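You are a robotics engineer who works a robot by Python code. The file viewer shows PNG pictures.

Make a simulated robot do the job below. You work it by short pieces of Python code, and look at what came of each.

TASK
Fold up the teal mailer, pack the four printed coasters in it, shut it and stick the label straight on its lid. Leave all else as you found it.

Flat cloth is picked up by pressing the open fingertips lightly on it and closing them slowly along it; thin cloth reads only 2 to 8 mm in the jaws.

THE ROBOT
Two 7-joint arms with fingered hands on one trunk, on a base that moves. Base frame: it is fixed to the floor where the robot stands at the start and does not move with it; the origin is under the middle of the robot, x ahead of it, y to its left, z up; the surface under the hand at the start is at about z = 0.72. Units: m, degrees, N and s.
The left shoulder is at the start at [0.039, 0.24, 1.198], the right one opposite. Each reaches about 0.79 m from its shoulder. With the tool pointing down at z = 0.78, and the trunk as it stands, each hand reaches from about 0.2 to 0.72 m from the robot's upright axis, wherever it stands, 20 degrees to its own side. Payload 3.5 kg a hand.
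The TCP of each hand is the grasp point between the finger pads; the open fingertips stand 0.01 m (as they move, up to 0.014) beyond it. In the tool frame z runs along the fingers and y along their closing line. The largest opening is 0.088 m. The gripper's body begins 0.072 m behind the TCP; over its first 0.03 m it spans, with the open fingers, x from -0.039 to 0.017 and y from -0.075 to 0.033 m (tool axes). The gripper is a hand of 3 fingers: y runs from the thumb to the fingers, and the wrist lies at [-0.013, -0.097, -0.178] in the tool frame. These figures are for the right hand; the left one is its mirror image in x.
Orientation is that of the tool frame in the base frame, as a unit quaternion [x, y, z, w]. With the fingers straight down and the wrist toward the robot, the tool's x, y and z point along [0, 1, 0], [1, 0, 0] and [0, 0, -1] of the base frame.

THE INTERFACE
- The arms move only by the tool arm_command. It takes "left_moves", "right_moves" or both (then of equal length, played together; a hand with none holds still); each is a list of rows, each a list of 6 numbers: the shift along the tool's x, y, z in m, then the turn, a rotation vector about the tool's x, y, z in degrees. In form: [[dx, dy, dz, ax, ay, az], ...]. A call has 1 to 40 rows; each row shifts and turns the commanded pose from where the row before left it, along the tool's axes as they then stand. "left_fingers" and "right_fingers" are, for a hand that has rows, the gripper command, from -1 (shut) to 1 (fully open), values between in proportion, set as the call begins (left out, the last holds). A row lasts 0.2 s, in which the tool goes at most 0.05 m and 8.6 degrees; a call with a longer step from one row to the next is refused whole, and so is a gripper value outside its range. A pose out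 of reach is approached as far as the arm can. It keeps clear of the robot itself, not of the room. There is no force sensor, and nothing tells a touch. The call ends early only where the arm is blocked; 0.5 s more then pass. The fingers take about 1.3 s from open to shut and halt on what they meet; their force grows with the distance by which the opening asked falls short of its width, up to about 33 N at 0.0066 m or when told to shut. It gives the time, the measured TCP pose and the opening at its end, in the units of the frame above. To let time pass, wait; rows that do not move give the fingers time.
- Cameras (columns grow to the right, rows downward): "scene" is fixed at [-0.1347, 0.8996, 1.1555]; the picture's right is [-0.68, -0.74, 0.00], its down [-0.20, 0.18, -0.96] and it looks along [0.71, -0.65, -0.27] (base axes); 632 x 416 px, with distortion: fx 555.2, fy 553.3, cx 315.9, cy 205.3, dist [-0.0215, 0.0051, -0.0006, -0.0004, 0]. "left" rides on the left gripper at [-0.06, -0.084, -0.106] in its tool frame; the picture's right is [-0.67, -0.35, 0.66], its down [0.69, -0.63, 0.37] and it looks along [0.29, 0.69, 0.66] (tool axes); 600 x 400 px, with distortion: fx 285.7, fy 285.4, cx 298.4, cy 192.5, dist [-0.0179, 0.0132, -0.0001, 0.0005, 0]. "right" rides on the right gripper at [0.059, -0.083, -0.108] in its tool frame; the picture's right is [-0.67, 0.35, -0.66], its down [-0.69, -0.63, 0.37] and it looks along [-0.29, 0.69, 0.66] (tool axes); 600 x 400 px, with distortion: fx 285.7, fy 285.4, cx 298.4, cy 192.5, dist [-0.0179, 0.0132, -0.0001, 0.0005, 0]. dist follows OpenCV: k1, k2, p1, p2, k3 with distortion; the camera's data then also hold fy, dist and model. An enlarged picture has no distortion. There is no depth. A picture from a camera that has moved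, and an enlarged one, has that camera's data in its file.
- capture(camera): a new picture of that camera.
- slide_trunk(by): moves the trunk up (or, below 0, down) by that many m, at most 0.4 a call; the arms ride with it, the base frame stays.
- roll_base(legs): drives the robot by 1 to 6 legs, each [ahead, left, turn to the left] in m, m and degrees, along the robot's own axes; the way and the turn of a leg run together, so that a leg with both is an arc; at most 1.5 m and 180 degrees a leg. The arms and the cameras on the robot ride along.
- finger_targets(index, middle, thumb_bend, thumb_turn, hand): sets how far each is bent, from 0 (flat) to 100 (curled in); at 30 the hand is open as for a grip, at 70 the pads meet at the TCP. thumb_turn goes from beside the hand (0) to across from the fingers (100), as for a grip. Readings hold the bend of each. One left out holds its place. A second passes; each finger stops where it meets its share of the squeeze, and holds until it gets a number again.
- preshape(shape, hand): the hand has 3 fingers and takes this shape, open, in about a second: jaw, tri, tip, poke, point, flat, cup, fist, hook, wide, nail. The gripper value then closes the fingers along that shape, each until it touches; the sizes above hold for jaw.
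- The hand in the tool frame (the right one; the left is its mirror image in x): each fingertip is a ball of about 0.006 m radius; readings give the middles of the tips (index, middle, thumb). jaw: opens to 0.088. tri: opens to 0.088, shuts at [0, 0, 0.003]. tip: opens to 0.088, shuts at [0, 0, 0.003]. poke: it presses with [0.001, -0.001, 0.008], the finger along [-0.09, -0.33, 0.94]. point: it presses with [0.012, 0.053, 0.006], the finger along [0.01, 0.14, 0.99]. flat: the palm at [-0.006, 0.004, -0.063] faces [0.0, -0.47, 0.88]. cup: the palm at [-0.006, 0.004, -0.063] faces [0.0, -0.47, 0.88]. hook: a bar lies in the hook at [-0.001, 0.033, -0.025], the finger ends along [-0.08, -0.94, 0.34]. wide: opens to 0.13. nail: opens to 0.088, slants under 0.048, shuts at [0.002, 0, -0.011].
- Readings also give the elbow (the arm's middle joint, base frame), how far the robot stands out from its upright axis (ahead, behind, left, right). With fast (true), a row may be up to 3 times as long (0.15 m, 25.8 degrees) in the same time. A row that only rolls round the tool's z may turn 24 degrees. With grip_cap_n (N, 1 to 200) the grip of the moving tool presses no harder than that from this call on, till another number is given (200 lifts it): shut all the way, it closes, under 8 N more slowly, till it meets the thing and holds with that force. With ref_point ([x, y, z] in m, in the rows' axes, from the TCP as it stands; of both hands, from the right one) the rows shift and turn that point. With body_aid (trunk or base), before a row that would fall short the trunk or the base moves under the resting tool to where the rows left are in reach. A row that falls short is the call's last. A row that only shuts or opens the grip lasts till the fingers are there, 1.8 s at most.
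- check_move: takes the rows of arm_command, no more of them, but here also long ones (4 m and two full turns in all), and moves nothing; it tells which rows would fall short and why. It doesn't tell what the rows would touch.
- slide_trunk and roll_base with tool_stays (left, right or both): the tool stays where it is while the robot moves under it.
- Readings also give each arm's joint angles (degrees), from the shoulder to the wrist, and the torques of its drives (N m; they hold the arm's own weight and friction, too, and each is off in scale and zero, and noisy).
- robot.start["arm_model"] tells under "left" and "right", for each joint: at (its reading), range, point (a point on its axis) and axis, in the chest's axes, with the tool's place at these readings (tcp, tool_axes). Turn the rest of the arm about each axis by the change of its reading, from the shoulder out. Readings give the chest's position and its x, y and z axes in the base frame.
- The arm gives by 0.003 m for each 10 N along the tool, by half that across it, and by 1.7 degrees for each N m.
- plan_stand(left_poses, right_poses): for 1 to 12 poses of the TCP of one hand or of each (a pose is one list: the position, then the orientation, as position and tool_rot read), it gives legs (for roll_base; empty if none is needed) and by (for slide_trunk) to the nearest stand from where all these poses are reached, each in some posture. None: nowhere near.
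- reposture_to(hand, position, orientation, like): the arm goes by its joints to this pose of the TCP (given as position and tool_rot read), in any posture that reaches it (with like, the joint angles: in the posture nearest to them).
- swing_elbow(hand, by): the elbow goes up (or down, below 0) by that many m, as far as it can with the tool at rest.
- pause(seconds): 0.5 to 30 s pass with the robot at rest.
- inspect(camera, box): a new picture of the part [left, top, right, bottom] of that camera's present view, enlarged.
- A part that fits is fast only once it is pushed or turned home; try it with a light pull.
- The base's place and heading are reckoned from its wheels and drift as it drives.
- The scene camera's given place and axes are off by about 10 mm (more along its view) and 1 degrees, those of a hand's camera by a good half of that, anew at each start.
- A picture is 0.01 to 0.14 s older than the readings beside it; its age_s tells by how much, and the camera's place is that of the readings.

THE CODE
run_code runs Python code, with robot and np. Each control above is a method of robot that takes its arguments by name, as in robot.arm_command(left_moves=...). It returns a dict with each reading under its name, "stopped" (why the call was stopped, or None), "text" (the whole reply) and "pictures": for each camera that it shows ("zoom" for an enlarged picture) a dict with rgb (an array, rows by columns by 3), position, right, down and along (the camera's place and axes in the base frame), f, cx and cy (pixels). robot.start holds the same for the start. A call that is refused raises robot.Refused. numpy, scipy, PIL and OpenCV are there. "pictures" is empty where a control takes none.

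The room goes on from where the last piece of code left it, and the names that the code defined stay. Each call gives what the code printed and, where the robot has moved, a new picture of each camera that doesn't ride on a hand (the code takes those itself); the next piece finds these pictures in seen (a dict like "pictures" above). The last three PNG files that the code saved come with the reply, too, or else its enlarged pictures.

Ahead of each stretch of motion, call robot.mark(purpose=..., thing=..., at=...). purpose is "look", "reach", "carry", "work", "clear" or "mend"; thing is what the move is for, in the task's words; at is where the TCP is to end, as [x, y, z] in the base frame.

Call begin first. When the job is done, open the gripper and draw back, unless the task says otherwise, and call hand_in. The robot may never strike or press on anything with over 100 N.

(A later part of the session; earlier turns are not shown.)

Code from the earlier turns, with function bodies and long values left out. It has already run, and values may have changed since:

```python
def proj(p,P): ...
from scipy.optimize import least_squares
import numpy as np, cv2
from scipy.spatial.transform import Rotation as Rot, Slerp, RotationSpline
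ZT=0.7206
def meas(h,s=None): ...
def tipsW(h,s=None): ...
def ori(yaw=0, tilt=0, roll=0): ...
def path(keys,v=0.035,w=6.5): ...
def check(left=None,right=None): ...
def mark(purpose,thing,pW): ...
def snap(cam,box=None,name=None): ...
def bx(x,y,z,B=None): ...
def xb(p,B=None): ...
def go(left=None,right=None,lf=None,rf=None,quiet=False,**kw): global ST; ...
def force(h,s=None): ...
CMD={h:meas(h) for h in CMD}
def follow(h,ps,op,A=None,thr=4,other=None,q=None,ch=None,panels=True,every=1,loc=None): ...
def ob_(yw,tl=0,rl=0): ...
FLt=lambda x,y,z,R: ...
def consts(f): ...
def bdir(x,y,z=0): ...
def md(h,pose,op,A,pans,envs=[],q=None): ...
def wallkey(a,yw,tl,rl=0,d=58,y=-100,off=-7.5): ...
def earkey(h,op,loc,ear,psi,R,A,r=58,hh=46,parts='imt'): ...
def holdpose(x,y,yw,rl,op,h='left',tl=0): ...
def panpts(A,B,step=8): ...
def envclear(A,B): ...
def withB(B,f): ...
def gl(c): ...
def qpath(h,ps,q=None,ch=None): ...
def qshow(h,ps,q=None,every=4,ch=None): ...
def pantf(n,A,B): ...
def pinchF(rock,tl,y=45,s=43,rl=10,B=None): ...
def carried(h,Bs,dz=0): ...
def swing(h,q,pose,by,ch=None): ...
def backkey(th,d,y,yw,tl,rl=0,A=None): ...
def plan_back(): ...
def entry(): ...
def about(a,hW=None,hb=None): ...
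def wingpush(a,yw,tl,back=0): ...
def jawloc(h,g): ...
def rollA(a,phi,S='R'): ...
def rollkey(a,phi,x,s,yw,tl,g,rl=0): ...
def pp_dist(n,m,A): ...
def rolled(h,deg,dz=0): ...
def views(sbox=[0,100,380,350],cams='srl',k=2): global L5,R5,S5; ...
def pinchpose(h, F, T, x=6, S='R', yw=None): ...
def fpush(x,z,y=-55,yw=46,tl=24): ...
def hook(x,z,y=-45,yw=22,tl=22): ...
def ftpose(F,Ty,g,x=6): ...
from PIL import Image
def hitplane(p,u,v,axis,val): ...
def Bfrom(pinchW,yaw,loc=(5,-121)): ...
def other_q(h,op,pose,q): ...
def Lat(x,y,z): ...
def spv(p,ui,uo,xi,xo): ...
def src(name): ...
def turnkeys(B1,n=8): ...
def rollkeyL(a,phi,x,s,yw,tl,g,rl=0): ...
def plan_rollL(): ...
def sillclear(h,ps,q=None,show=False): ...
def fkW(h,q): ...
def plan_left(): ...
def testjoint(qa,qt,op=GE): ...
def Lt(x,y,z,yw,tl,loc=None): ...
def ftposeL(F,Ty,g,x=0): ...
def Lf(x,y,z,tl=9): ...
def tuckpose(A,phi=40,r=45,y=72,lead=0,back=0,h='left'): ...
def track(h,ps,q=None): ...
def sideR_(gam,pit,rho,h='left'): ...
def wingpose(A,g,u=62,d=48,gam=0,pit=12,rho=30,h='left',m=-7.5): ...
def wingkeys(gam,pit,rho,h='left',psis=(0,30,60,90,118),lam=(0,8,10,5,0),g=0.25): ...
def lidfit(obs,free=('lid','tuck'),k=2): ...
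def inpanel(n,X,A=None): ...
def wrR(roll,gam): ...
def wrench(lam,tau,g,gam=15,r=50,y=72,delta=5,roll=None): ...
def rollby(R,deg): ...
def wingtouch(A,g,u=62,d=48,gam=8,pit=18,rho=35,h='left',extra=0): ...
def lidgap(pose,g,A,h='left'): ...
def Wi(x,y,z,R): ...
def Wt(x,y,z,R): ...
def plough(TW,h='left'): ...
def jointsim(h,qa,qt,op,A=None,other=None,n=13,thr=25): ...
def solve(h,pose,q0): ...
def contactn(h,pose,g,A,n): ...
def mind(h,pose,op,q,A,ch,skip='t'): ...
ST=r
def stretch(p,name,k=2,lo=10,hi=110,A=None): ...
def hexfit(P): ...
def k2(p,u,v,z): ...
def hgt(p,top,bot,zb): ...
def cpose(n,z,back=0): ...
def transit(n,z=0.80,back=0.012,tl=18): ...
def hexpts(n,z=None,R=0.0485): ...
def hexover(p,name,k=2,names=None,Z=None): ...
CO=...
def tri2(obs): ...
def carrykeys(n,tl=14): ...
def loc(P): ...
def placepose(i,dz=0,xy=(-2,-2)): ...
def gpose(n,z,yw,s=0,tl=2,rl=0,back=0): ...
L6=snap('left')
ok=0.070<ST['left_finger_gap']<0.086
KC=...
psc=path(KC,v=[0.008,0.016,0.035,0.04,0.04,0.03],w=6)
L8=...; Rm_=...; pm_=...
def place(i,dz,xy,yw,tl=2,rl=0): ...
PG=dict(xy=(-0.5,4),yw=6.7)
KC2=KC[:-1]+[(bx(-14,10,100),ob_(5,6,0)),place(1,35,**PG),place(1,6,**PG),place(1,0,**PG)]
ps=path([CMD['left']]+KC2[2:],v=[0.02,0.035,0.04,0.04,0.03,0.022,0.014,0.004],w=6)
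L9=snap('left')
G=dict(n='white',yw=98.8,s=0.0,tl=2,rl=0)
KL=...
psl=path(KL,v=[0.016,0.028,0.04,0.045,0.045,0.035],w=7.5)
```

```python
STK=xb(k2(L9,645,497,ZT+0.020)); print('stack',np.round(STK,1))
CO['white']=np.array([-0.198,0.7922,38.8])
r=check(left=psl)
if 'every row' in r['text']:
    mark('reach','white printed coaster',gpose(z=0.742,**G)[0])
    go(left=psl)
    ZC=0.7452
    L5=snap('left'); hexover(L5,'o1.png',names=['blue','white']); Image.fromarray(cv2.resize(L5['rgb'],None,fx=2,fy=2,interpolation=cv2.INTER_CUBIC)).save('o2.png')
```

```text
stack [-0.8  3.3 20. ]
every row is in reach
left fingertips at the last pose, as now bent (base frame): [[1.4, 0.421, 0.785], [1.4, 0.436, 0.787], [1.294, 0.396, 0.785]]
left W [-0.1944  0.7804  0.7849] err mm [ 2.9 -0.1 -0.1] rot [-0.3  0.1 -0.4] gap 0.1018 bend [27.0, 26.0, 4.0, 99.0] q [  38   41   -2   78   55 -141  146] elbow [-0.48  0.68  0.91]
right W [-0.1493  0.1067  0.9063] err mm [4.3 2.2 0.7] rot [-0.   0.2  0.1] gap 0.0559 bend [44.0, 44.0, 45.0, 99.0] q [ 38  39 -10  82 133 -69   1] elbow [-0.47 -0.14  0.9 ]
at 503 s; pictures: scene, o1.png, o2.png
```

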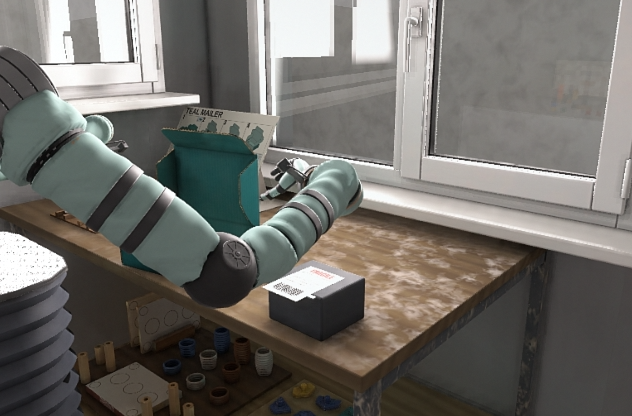

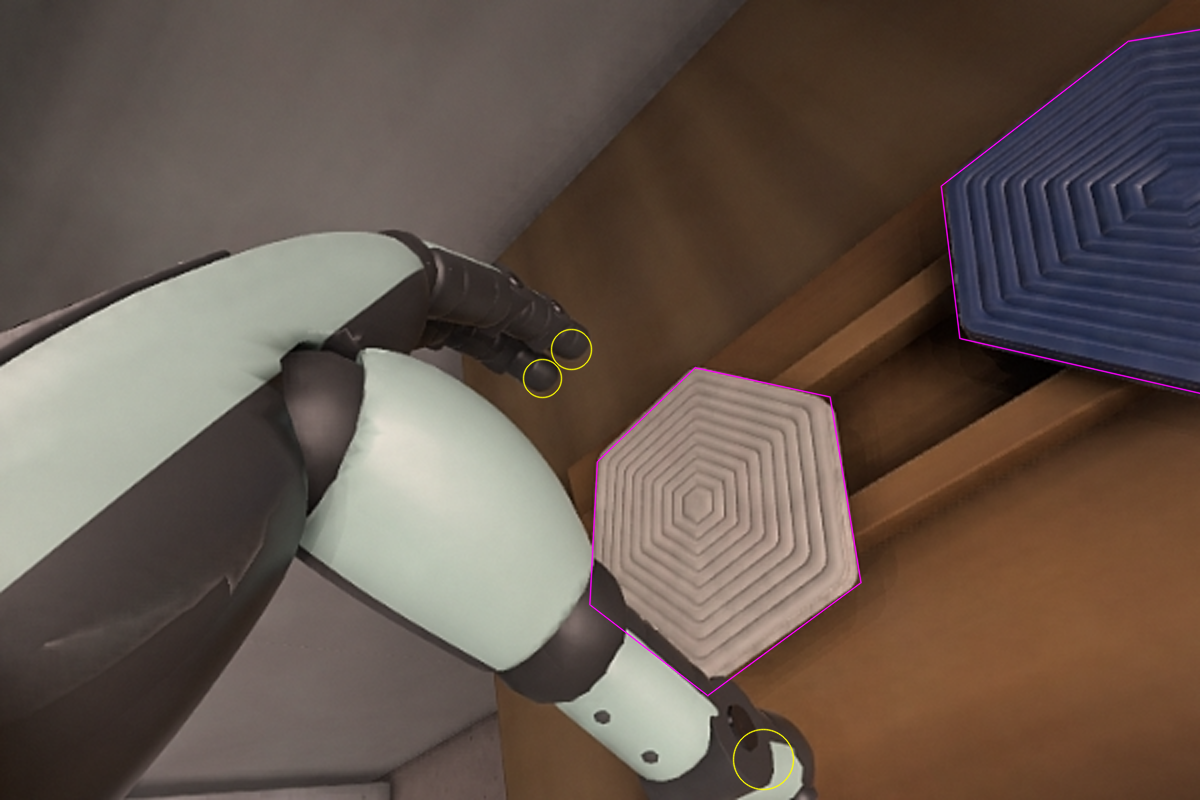

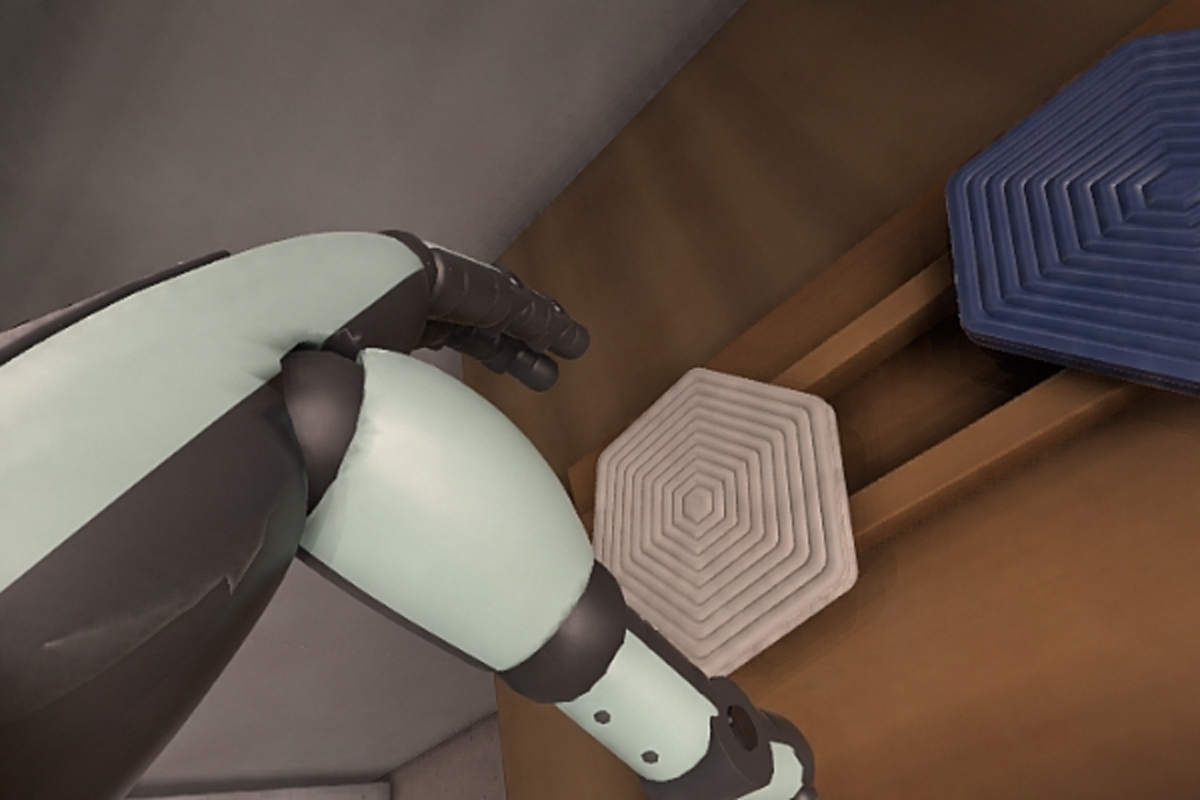

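```python
print(np.round(k2(L5,696,503,0.7452),4),np.round(k2(L5,1170,188,0.7452),4))
G=dict(n='white',yw=98.8,s=0.001,tl=2,rl=0)
ps=path([CMD['left'],gpose(z=0.76,back=0.001,**G),gpose(z=0.7415,**G)],v=[0.013,0.007])
go(left=ps,quiet=True); print(np.round(meas('left')[0],4),np.round(tipsW('left'),4))
go(left=[CMD['left']],lf=-1,grip_cap_n=10)
pm_,Rm_=meas('left'); print(np.round(Rm_.inv().apply(tipsW('left')-pm_)*1000,1),force('left')[0])
L6=snap('left'); Image.fromarray(cv2.resize(L6['rgb'],None,fx=2,fy=2,interpolation=cv2.INTER_CUBIC)).save('o1.png')
if 0.070<ST['left_finger_gap']<0.086:
    mark('carry','white printed coaster',bx(0,0,28))
    ps=path([CMD['left'],gpose(z=0.757,**G),gpose(z=0.778,back=0.008,**G)],v=[0.008,0.012])
    go(left=ps)
    L8=snap('left'); Image.fromarray(cv2.resize(L8['rgb'],None,fx=2,fy=2,interpolation=cv2.INTER_CUBIC)).save('o2.png')
```

```text
[-0.1985  0.7945  0.7452] [-0.0688  0.7964  0.7452]
[-0.1951  0.7919  0.7407] [[-0.1989  0.8463  0.7438]
 [-0.213   0.8471  0.7421]
 [-0.187   0.7368  0.7416]]
left W [-0.1951  0.7918  0.7408] err mm [ 3.9 -0.3 -0.7] rot [-0.3  0.1 -0.4] gap 0.0767 bend [34.0, 34.0, 36.0, 97.0] q [  36   43   -7   72   50 -128  141] elbow [-0.48  0.69  0.91]
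right W [-0.1494  0.1066  0.9062] err mm [4.3 2.1 0.6] rot [-0.   0.2  0.1] gap 0.0559 bend [44.0, 44.0, 45.0, 99.0] q [ 38  39 -10  82 133 -69   1] elbow [-0.47 -0.14  0.9 ]
[[ -4.8  46.2   3. ]
 [  9.7  45.8   2.9]
 [ -0.  -46.9   2. ]] [-1.4 -4.3  3.8]
left W [-0.1946  0.7829  0.7774] err mm [ 3.1 -1.2 -0.6] rot [-0.3  0.1 -0.4] gap 0.0778 bend [34.0, 34.0, 36.0, 98.0] q [  37   42   -3   77   54 -138  145] elbow [-0.48  0.68  0.91]
right W [-0.1493  0.1067  0.9062] err mm [4.3 2.2 0.6] rot [-0.   0.2  0.1] gap 0.0559 bend [44.0, 44.0, 45.0, 99.0] q [ 38  39 -10  81 133 -69   1] elbow [-0.48 -0.14  0.9 ]
at 507 s; pictures: scene, o1.png, o2.png
```

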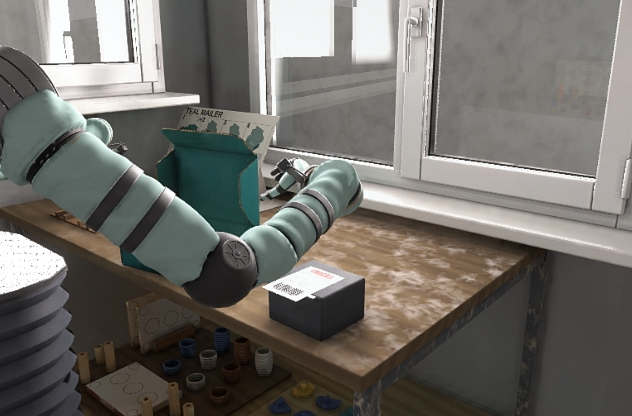

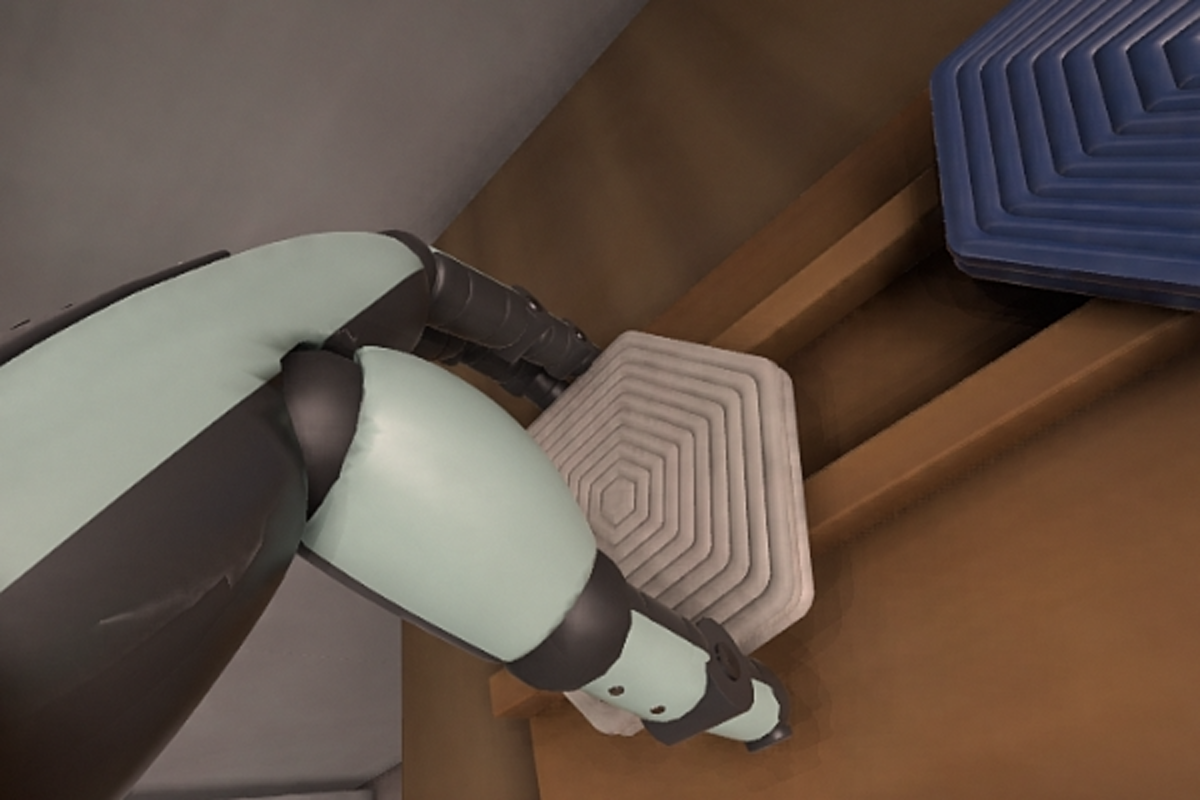

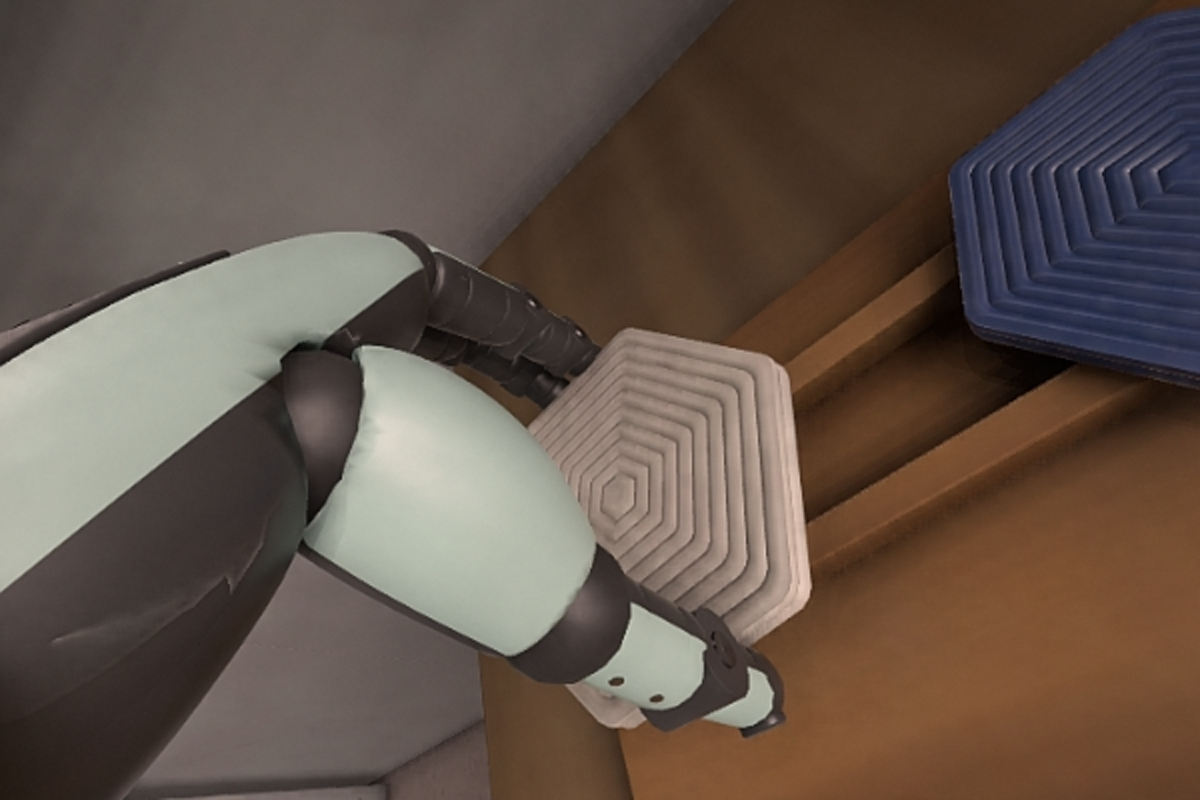

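```python
def inhand(p,pose,uvs,zt):
    out=[]
    for u,v in uvs:
        o=pose[1].inv().apply(p['position']-pose[0]); d=pose[1].inv().apply(k2(p,u,v,0.6)-p['position']); out.append((o+d*(zt/1000-o[2])/d[2])*1000)
    return np.array(out)
P=inhand(L8,meas('left'),[(617,495),(628,329),(776,358),(803,597)],-3.5); print(np.round(P,1))
def stackpose(P,i,dz=0,tl=2,rl=0,tgt=(-1,2)):
    c=P[0]; ang=[np.degrees(np.arctan2(q[0]-c[0],q[1]-c[1])) for q in P[1:]]
    off=np.mean([(a%60)-30 for a in ang]); R=ob_(-off,tl,rl)
    top=bx(tgt[0],tgt[1],3+8.5*(i+1)+0.5+dz)
    return (top-R.apply(c/1000),R),off
pl,off=stackpose(P,2); print(off,np.round(xb(pl[0]),1))
up=lambda dz:(pl[0]+[0,0,dz/1000],pl[1])
KC=[CMD['left'],(np.array([-0.232,0.68,0.82]),ori(68,12,-8)),(np.array([-0.266,0.495,0.835]),ori(32,20,-4)),(bx(-75,70,123),ob_(-2,18,0)),(bx(-14,8,102),ob_(0,7,0)),up(30),up(6),up(0)]
ps=path(KC,v=[0.03,0.04,0.04,0.03,0.022,0.014,0.004],w=6.5); print(len(ps))
follow('left',ps,1.0,thr=10,every=4)
go(left=ps)
print(force('left')[0],np.round(xb(tipsW('left')),1))
views(cams='rl')
```

```text
[[  2.8   4.4  -3.5]
 [-21.8  42.1  -3.5]
 [-44.4   3.   -3.5]
 [-20.4 -37.6  -3.5]]
-1.9626836607732088 [-5.2 -1.  25.3]
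27
0 [106 484  66] [  33   43   -3   85   54 -138  144]  
4 [ 70 420  95] [  23   46   -9  112   51 -136  141]  
8 [ 27 319 108] [  22   46  -23  129   43 -135  137]  
12 [-23 193 117] [  29   38  -43  137   37 -140  130]  
16 [-75  70 123] [  37   21  -54  133   38 -147  124]  
20 [-9  3 89] [  50   14  -48  106   48 -134  120]  
24 [-5 -1 31] [  50   16  -54   98   43 -121  119]  
26 [-5 -1 25] [  50   16  -54   97   43 -119  119]  
left W [-0.2177  0.2745  0.7467] err mm [0.4 0.2 0.8] rot [-0.1  0.1  0. ] gap 0.078 bend [34.0, 34.0, 36.0, 98.0] q [  50   16  -54   98   43 -120  119] elbow [-0.43  0.53  0.88]
right W [-0.1487  0.1052  0.9054] err mm [ 4.9  0.6 -0.2] rot [0.1 0.2 0.1] gap 0.0559 bend [44.0, 44.0, 45.0, 99.0] q [ 38  39 -10  82 133 -69   1] elbow [-0.47 -0.14  0.9 ]
[-6.2  0.1  3.1] [[ 42.   -3.4  24. ]
 [ 40.8   9.9  23.3]
 [-49.9  -2.4  22. ]]
at 513 s; pictures: scene, o2.png, o3.png
```

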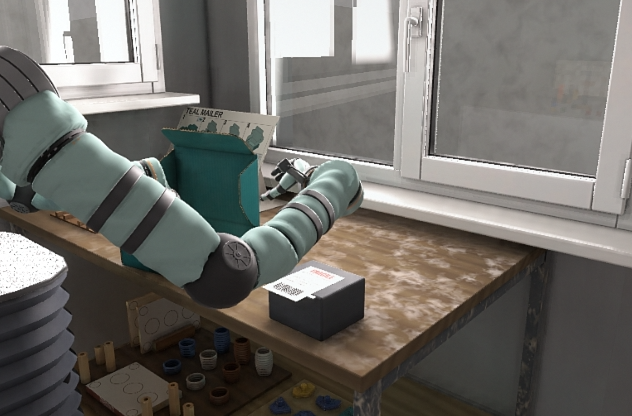

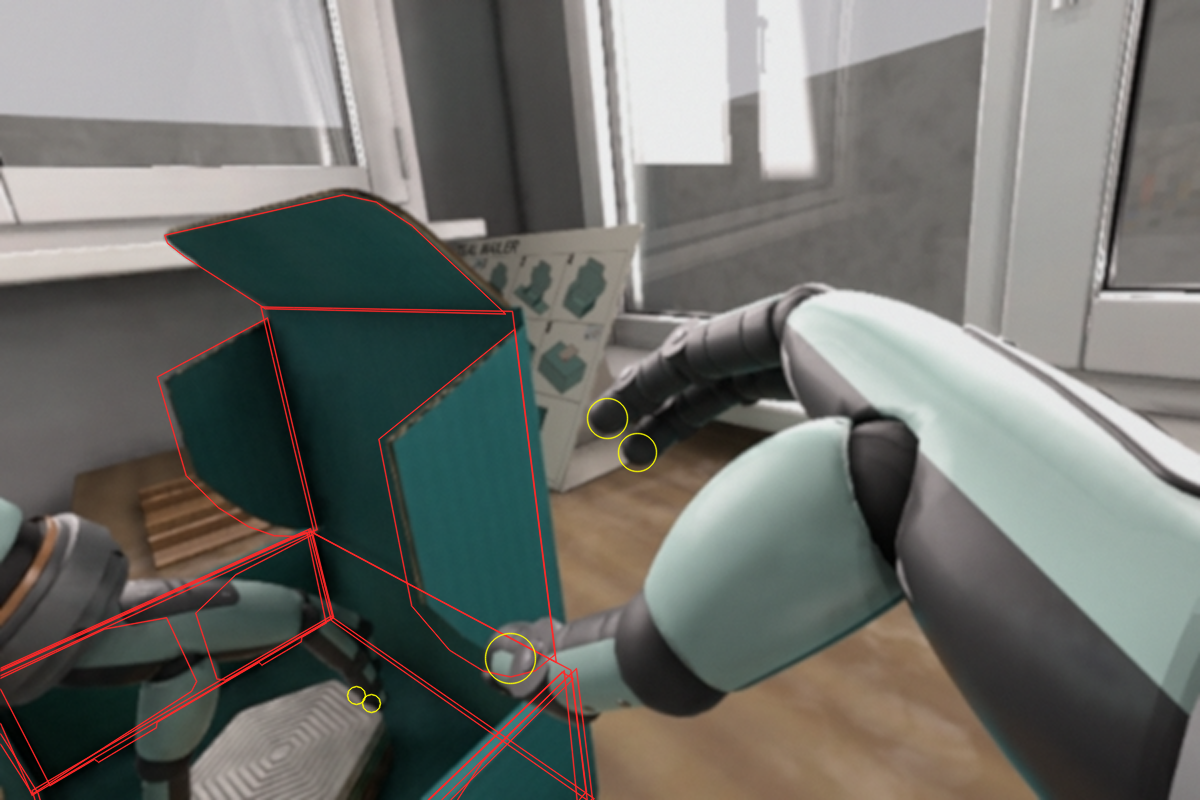

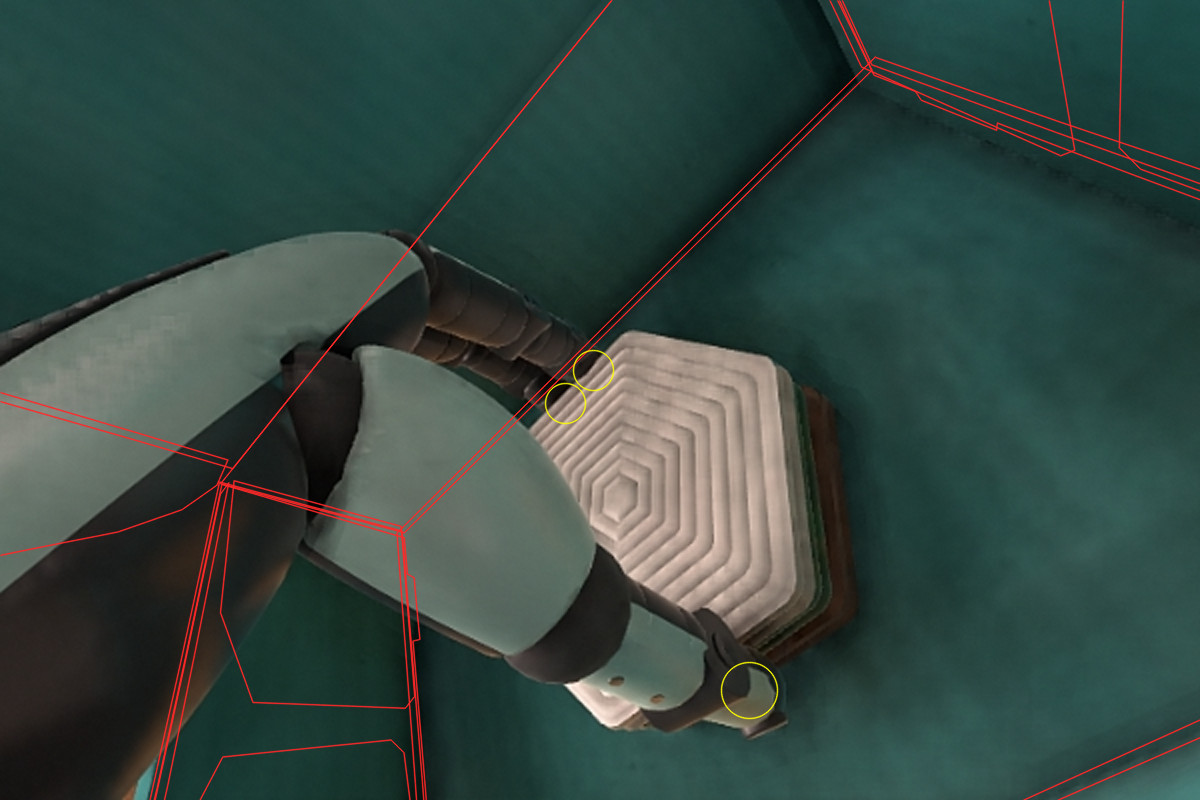

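```python
mark('clear','white printed coaster',CMD['left'][0])
go(left=[CMD['left']],lf=0.55)
L9=snap('left'); Image.fromarray(cv2.resize(L9['rgb'],None,fx=2,fy=2,interpolation=cv2.INTER_CUBIC)).save('o1.png')
CO['blue']=np.array([-0.0689,0.7955,31.1])
G=dict(n='blue',yw=91.1,s=0.001,tl=2,rl=-11)
KL=[CMD['left'],(CMD['left'][0]+[0,0,0.03],CMD['left'][1]),(bx(-14,8,98),ob_(2,7,0)),(bx(-74,70,122),ob_(2,19,0)),(np.array([-0.255,0.50,0.83]),ori(32,22,-5)),
    (np.array([-0.16,0.68,0.812]),ori(66,13,-12)),gpose(z=0.775,back=0.008,**G)]
psl=path(KL,v=[0.016,0.028,0.04,0.045,0.045,0.035],w=7.5); print(len(psl))
dn=path([psl[-1],gpose(z=0.758,back=0.001,**G),gpose(z=0.7418,**G)],v=[0.012,0.007])
q=follow('left',psl+dn,1.35,thr=10,every=3)
print(sillclear('left',psl+dn)); r=check(left=psl+dn)
```

```text
left W [-0.2174  0.2744  0.7463] err mm [0.7 0.1 0.4] rot [-0.1  0.1  0. ] gap 0.1018 bend [26.0, 26.0, 6.0, 99.0] q [  50   16  -54   98   43 -120  119] elbow [-0.43  0.53  0.88]
right W [-0.1487  0.1052  0.9054] err mm [ 4.9  0.6 -0.2] rot [0.1 0.2 0.1] gap 0.0559 bend [44.0, 44.0, 45.0, 99.0] q [ 38  39 -10  82 133 -69   1] elbow [-0.47 -0.14  0.9 ]
22
0 [-5 -1 39] [  50   16  -53   99   44 -122  119]  
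3 [-14   8  98] [  49   14  -48  109   47 -138  123]  
6 [-74  70 122] [  37   19  -55  131   37 -151  129]  
9 [-36 159 116] [  34   37  -50  136   37 -142  134]  
12 [ 24 261 106] [  30   51  -40  131   39 -131  139]  
15 [106 360  96] [  32   55  -28  111   46 -120  142]  
18 [177 428  79] [  41   53  -26   84   48 -110  139]  
21 [240 473  54] [ 60  45 -30  42  44 -93 128]  
24 [242 481  31] [ 61  43 -32  35  42 -85 126]  t-rack:-5 i-rack:-1 m-rack:-5
26 [242 481  21] [ 62  42 -33  31  41 -82 125]  t-rack:-6 i-rack:-6 m-rack:-6
(68, 15, array([-0.51,  0.73,  0.94]), array([ 62.,  42., -33.,  31.,  41., -82., 125.]), np.float64(0.0002))
every row is in reach
left fingertips at the last pose, as now bent (base frame): [[1.434, 0.29, 0.746], [1.433, 0.304, 0.741], [1.321, 0.279, 0.741]]
at 514 s; pictures: scene, o1.png
```

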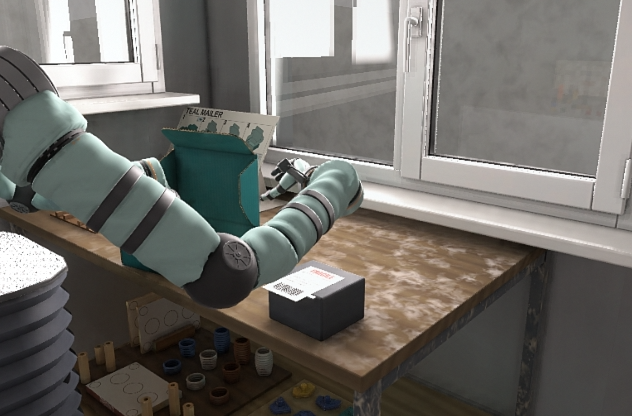

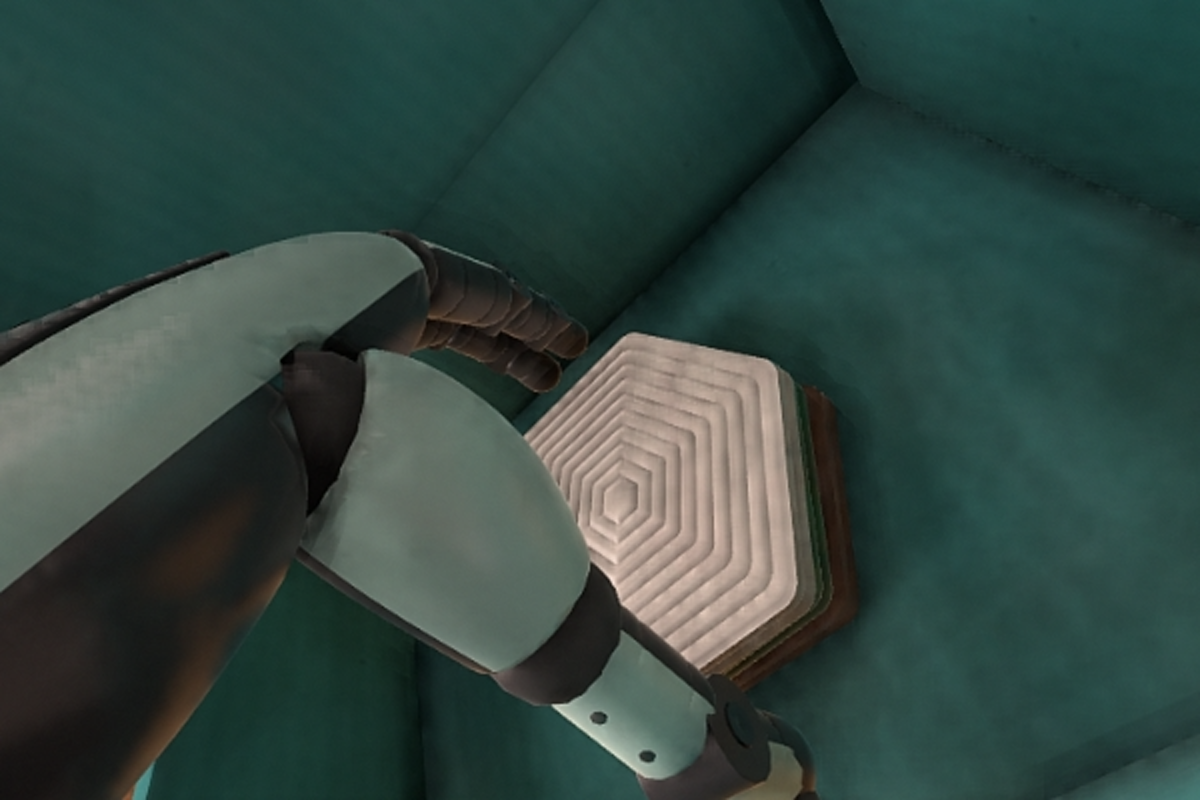

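```python
KL2=KL+[gpose(z=0.758,back=0.001,**G),gpose(z=0.7418,**G)]
psl=path(KL2,v=[0.016,0.028,0.04,0.045,0.045,0.03,0.012,0.007],w=7.5)
mark('reach','blue printed coaster',psl[-1][0])
go(left=psl)
print(np.round(tipsW('left'),4),force('left')[0])
L5=snap('left'); hexover(L5,'o1.png',names=['blue'])
```

```text
left W [-0.0667  0.7966  0.7399] err mm [ 3.2  1.1 -1.9] rot [-0.2  0.4  0. ] gap 0.1017 bend [26.0, 26.0, 5.0, 99.0] q [ 62  40 -27  29  35 -82 122] elbow [-0.39  0.64  0.98]
right W [-0.1499  0.1061  0.9051] err mm [ 3.7  1.5 -0.5] rot [-0.1  0.1  0.1] gap 0.0559 bend [44.0, 44.0, 45.0, 99.0] q [ 38  39 -10  82 133 -69   1] elbow [-0.48 -0.14  0.91]
[[-0.0631  0.8529  0.7443]
 [-0.0774  0.8524  0.7405]
 [-0.065   0.7399  0.74  ]] [ 0.3 -1.1  0.7]
at 520 s; pictures: scene, o1.png
```

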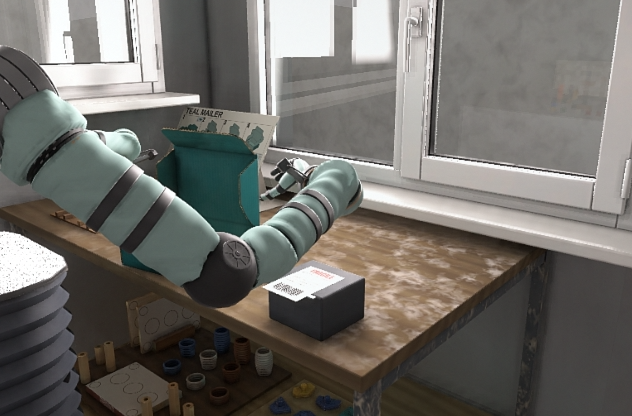

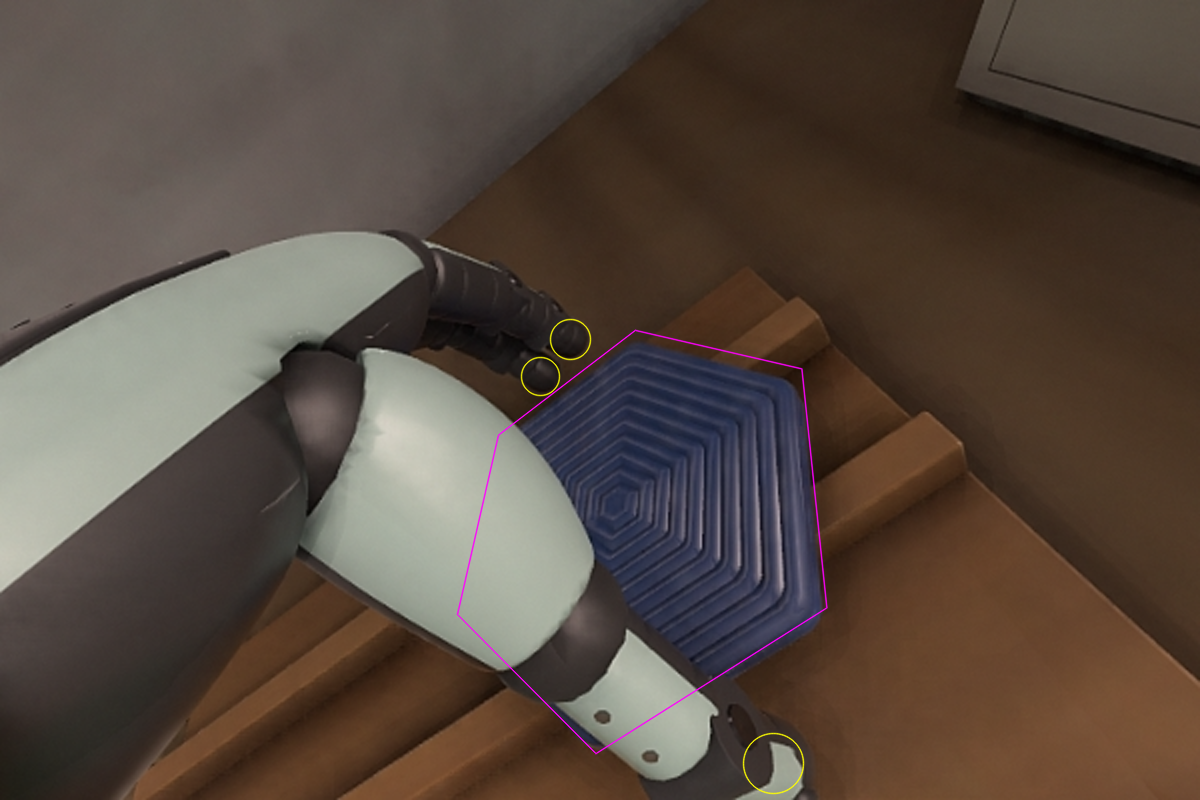

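```python
go(left=[gpose(z=0.7432,**G)]*4,lf=-1,grip_cap_n=10)
pm_,Rm_=meas('left'); print(np.round(Rm_.inv().apply(tipsW('left')-pm_)*1000,1),force('left')[0])
L6=snap('left'); Image.fromarray(cv2.resize(L6['rgb'],None,fx=2,fy=2,interpolation=cv2.INTER_CUBIC)).save('o1.png'); PM6=meas('left')
if 0.070<ST['left_finger_gap']<0.086:
    mark('carry','blue printed coaster',bx(0,0,36))
    ps=path([CMD['left'],gpose(z=0.758,**G),gpose(z=0.779,back=0.008,**G)],v=[0.008,0.012])
    go(left=ps)
    L8=snap('left'); Image.fromarray(cv2.resize(L8['rgb'],None,fx=2,fy=2,interpolation=cv2.INTER_CUBIC)).save('o2.png')
```

```text
left W [-0.0657  0.7965  0.7445] err mm [4.2 1.  1.3] rot [-0.   0.3  0. ] gap 0.0821 bend [33.0, 36.0, 31.0, 97.0] q [ 62  40 -26  30  36 -83 122] elbow [-0.39  0.63  0.99]
right W [-0.15    0.1059  0.9051] err mm [ 3.6  1.3 -0.5] rot [-0.1  0.1  0.1] gap 0.0559 bend [44.0, 44.0, 45.0, 99.0] q [ 38  39 -10  82 133 -69   1] elbow [-0.48 -0.14  0.91]
[[ -4.7  45.7   4.2]
 [  8.8  42.4   2.9]
 [ -0.9 -49.3   0.8]] [ 0.3 -1.2  1.4]
left W [-0.066   0.7863  0.7776] err mm [ 3.7 -1.2 -1.4] rot [-0.1  0.4  0. ] gap 0.0794 bend [39.0, 35.0, 34.0, 98.0] q [ 59  42 -22  43  39 -96 126] elbow [-0.4   0.65  0.98]
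right W [-0.1499  0.1062  0.905 ] err mm [ 3.7  1.6 -0.6] rot [-0.1  0.1  0.1] gap 0.0559 bend [44.0, 44.0, 45.0, 99.0] q [ 38  39 -10  82 133 -69   1] elbow [-0.48 -0.14  0.91]
at 524 s; pictures: scene, o1.png, o2.png
```

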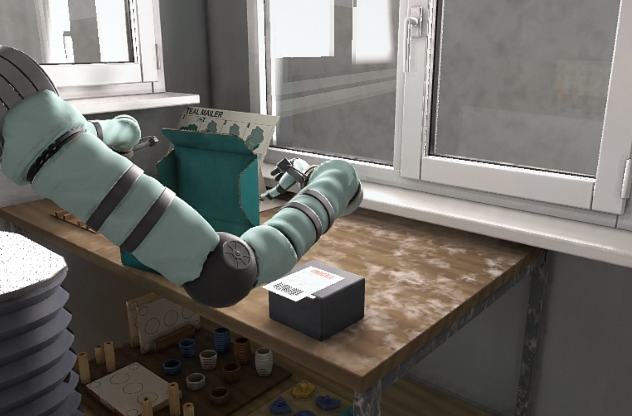

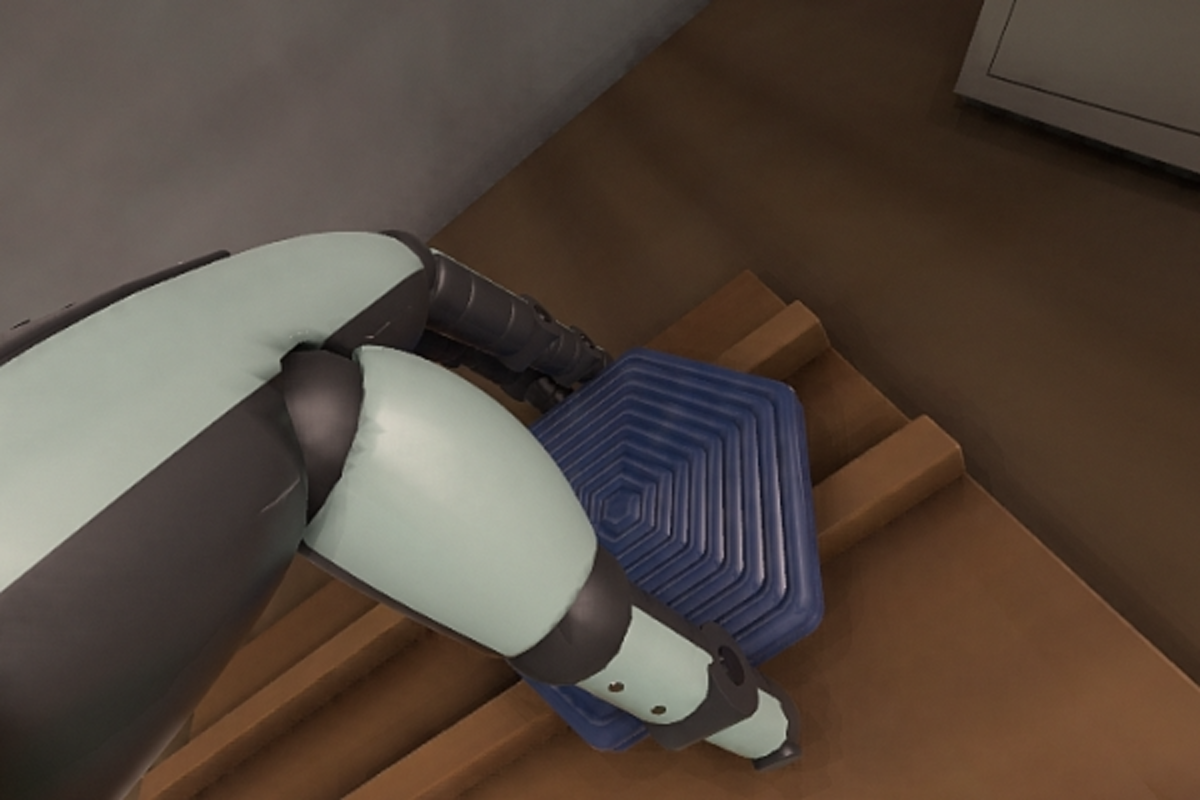

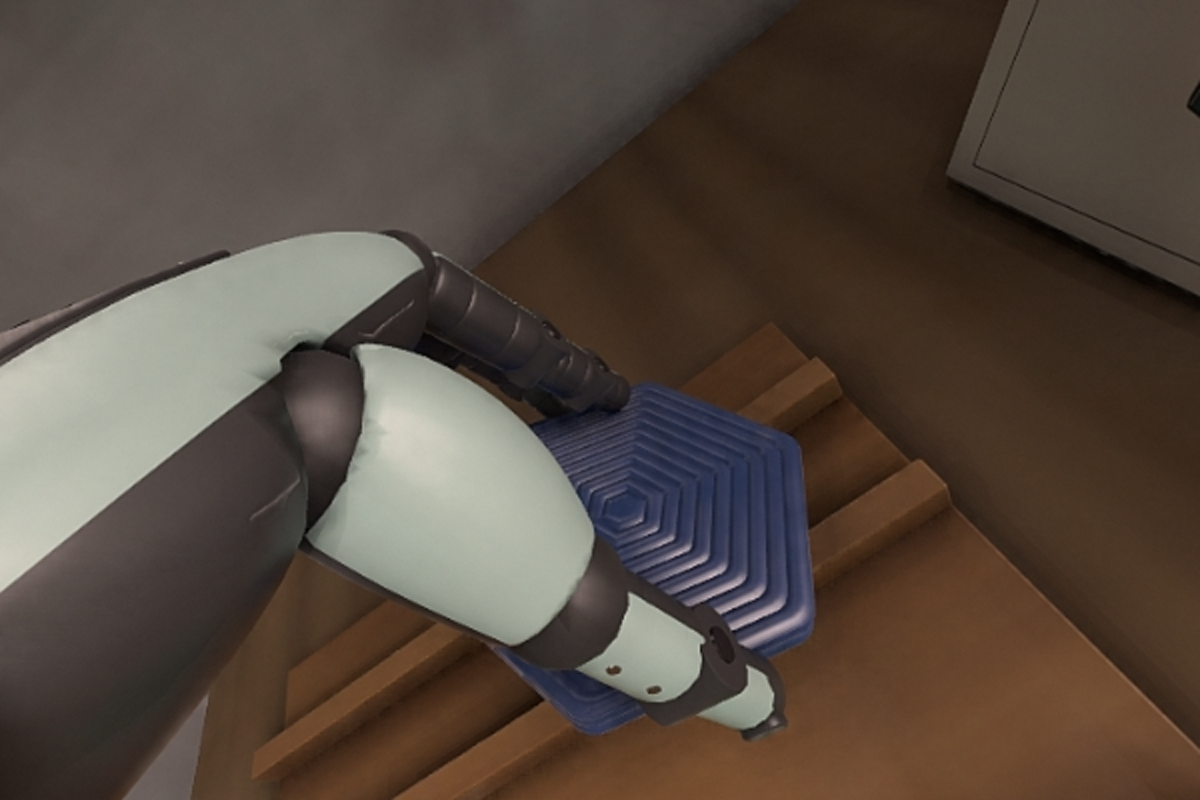

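```python
def hexpnp(p,pose,uvs,idx,R=47.0,x0=None):
    t=np.radians(-30-60*np.array(idx)); M=np.c_[R*np.sin(t),R*np.cos(t),0*t]; M=np.r_[[[0,0,0]],M]
    def res(x):
        X=pose[1].apply((Rot.from_rotvec(np.radians(x[3:])).apply(M)+x[:3])/1000)+pose[0]
        return ((proj(p,X)+0.5)*2-0.5-np.array(uvs)).ravel()
    s=least_squares(res,np.zeros(6) if x0 is None else x0); n=pose[1].apply(Rot.from_rotvec(np.radians(s.x[3:])).apply([0,0,-1]))
    return np.round(s.x,1),np.round(np.abs(s.fun).max(),1),np.round(n,2)
print(hexpnp(L6,PM6,[(617,509),(636,349),(790,386),(815,620),(607,749)],[0,1,2,3]))
print(hexpnp(L8,meas('left'),[(620,510),(637,383),(797,437),(810,637),(590,733)],[0,1,2,3]))
L9=snap('left'); Image.fromarray(cv2.resize(L9['rgb'],None,fx=2,fy=2,interpolation=cv2.INTER_CUBIC)).save('o1.png')
Z1=snap('left',[240,150,360,230]); Image.fromarray(np.clip(Z1['rgb'].astype(float)*2,0,255).astype(np.uint8)).resize((1200,800),Image.BICUBIC).save('o2.png')
pm_,Rm_=meas('left'); print(np.round(Rm_.inv().apply(tipsW('left')-pm_)*1000,1))
```

```text
(array([ 4.8, -1.3, -1.9,  0.2,  9. ,  0.5]), np.float64(5.1), array([-0.03, -0.03,  1.  ]))
(array([ 7.6,  1.8,  1.1,  0.9, 34.7, -0.3]), np.float64(7.3), array([ 0.41, -0.  ,  0.91]))
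[[ -4.7  36.2   5.9]
 [ 10.2  44.4   2.5]
 [  0.3 -45.2   3.3]]
at 524 s; pictures: o1.png, o2.png
```

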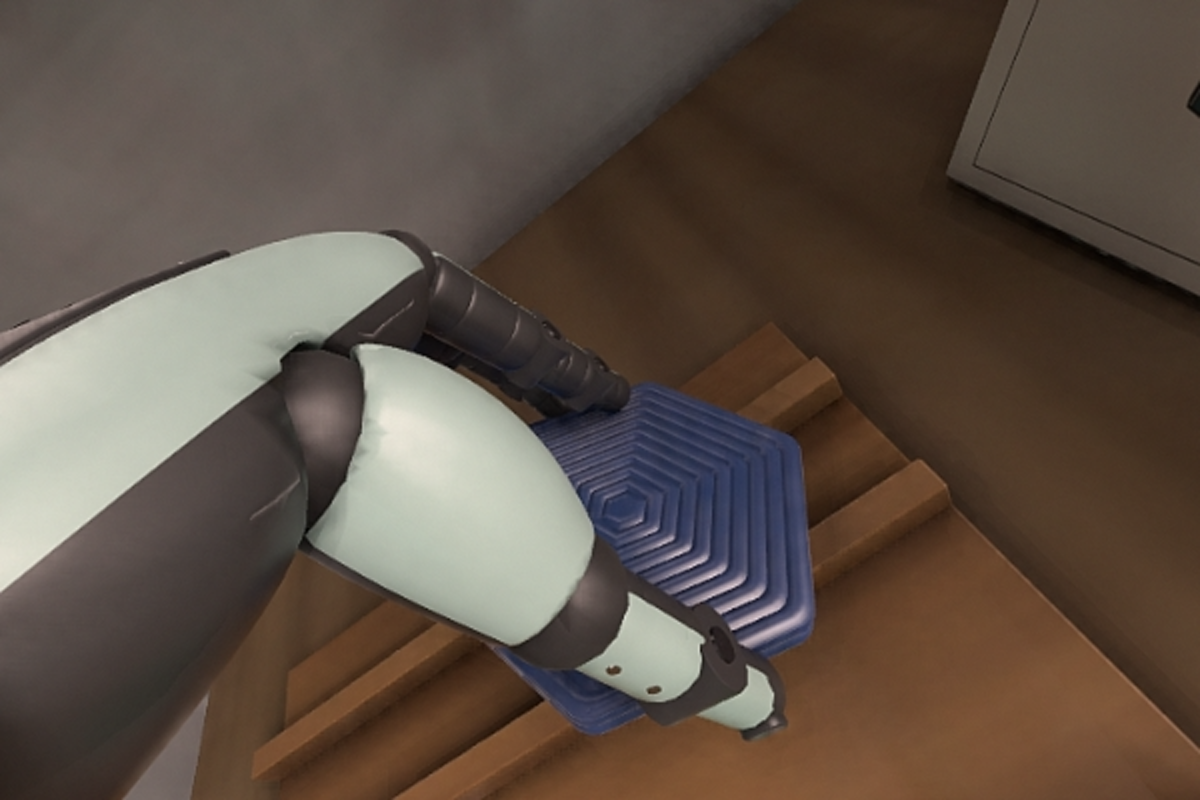

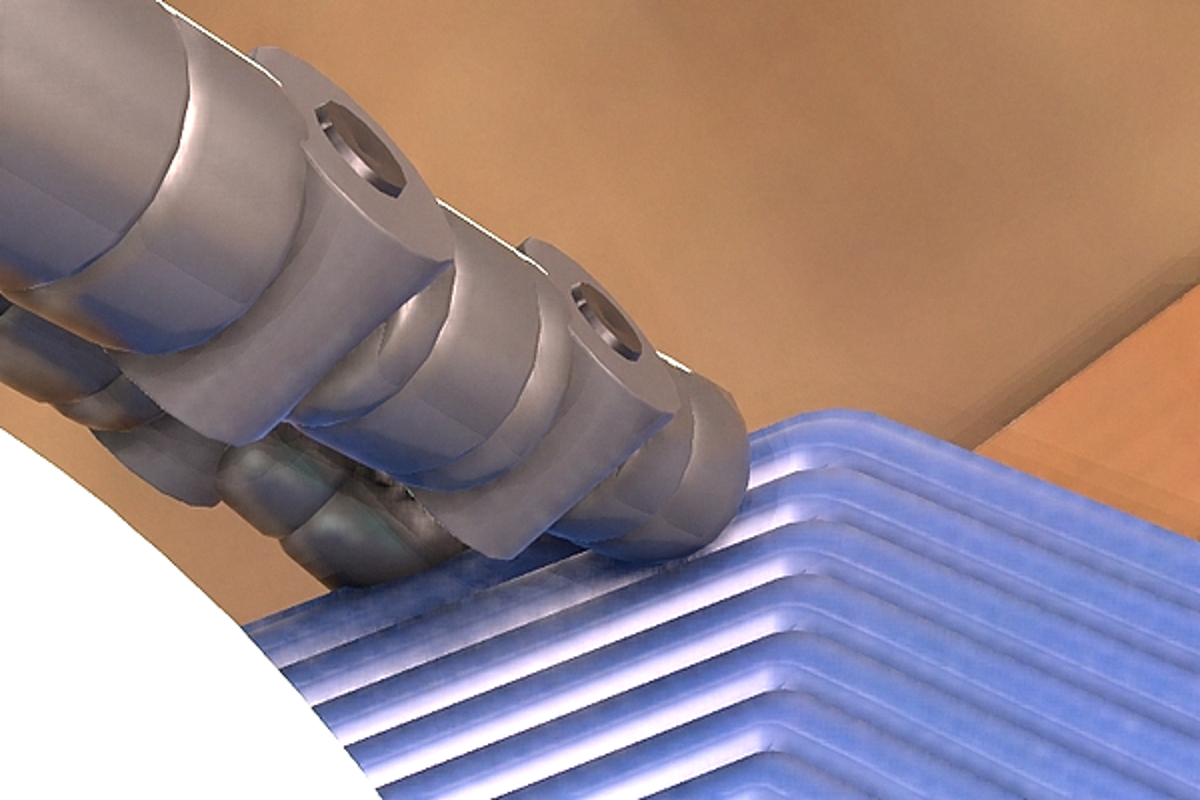

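```python
x_,_,_=hexpnp(L9,meas('left'),[(620,510),(637,383),(797,437),(810,637),(590,733)],[0,1,2,3])
Rc=Rot.from_rotvec(np.radians(x_[3:])); cc=x_[:3]/1000
def hand_for(top,yaw,frac=1.0):
    Rl=ori(yaw)*Rc.inv(); R=Slerp([0,1],Rot.concatenate([CMD['left'][1],Rl]))(frac); return (np.array(top)-R.apply(cc),R)
pm_,Rm_=meas('left'); print('coaster top now',np.round(pm_+Rm_.apply(cc),4),'err',np.round((pm_-CMD['left'][0])*1000,1))
XB,YB=-0.128,0.7945
KM=[CMD['left'],hand_for([-0.098,0.792,0.768],91,0.6),hand_for([XB+0.002,YB,0.753],91,1.0),hand_for([XB,YB,0.746],91,1.0)]
ps=path(KM,v=[0.012,0.012,0.003],w=4); print(len(ps))
q=follow('left',ps,1.0,thr=10)
for p_,R_ in ps:
    t=np.radians(30+60*np.arange(6)); M=np.c_[47*np.sin(t),47*np.cos(t),0*t+8.5]/1000
    print(np.round((R_.apply(Rc.apply(M)+cc)+p_)[:,2].min(),4),end=' ')
CO['blue']=np.array([XB,YB,31.0]); G=dict(n='blue',yw=91,s=0.0,tl=2,rl=0)
print(); follow('left',path([ps[-1],gpose(z=0.741,**G)]),1.35,q=q,thr=-10,every=2)
```

```text
coaster top now [-0.0733  0.7879  0.7752] err [ 3.7 -1.2 -1.4]
10
0 [237 475  58] [ 54  44 -21  51  39 -95 130]  
1 [232 476  56] [ 49  46 -20  57  38 -94 133]  
2 [226 478  54] [ 45  47 -19  62  37 -92 135]  
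3 [220 480  52] [ 42  48 -18  67  36 -90 138]  
4 [210 483  48] [ 37  50 -17  72  34 -87 142]  m-rack:8
5 [198 487  42] [ 32  51 -17  77  31 -84 145]  t-rack:7 m-rack:2
6 [192 488  38] [ 30  51 -17  79  29 -82 147]  t-rack:3 i-rack:6 m-rack:-3
7 [191 489  35] [ 30  51 -17  79  29 -82 147]  t-rack:-0 i-rack:3 m-rack:-6
8 [190 489  32] [ 30  51 -17  78  29 -81 147]  t-rack:-3 i-rack:1 m-rack:-6
9 [190 489  31] [ 30  51 -17  78  29 -81 147]  t-rack:-4 i-rack:-1 m-rack:-6
0.7514 0.7521 0.7521 0.7519 0.7505 0.7477 0.7445 0.7416 0.7391 0.7375 
0 [189 489  29] [ 32  50 -17  76  33 -86 143]  
2 [187 490  26] [ 39  49 -18  68  40 -96 137]  
4 [185 491  22] [  47   46  -20   57   44 -103  130]  
5 [185 492  20] [  51   44  -22   49   45 -105  127]
at 524 s; pictures: none, as the robot has not moved
```

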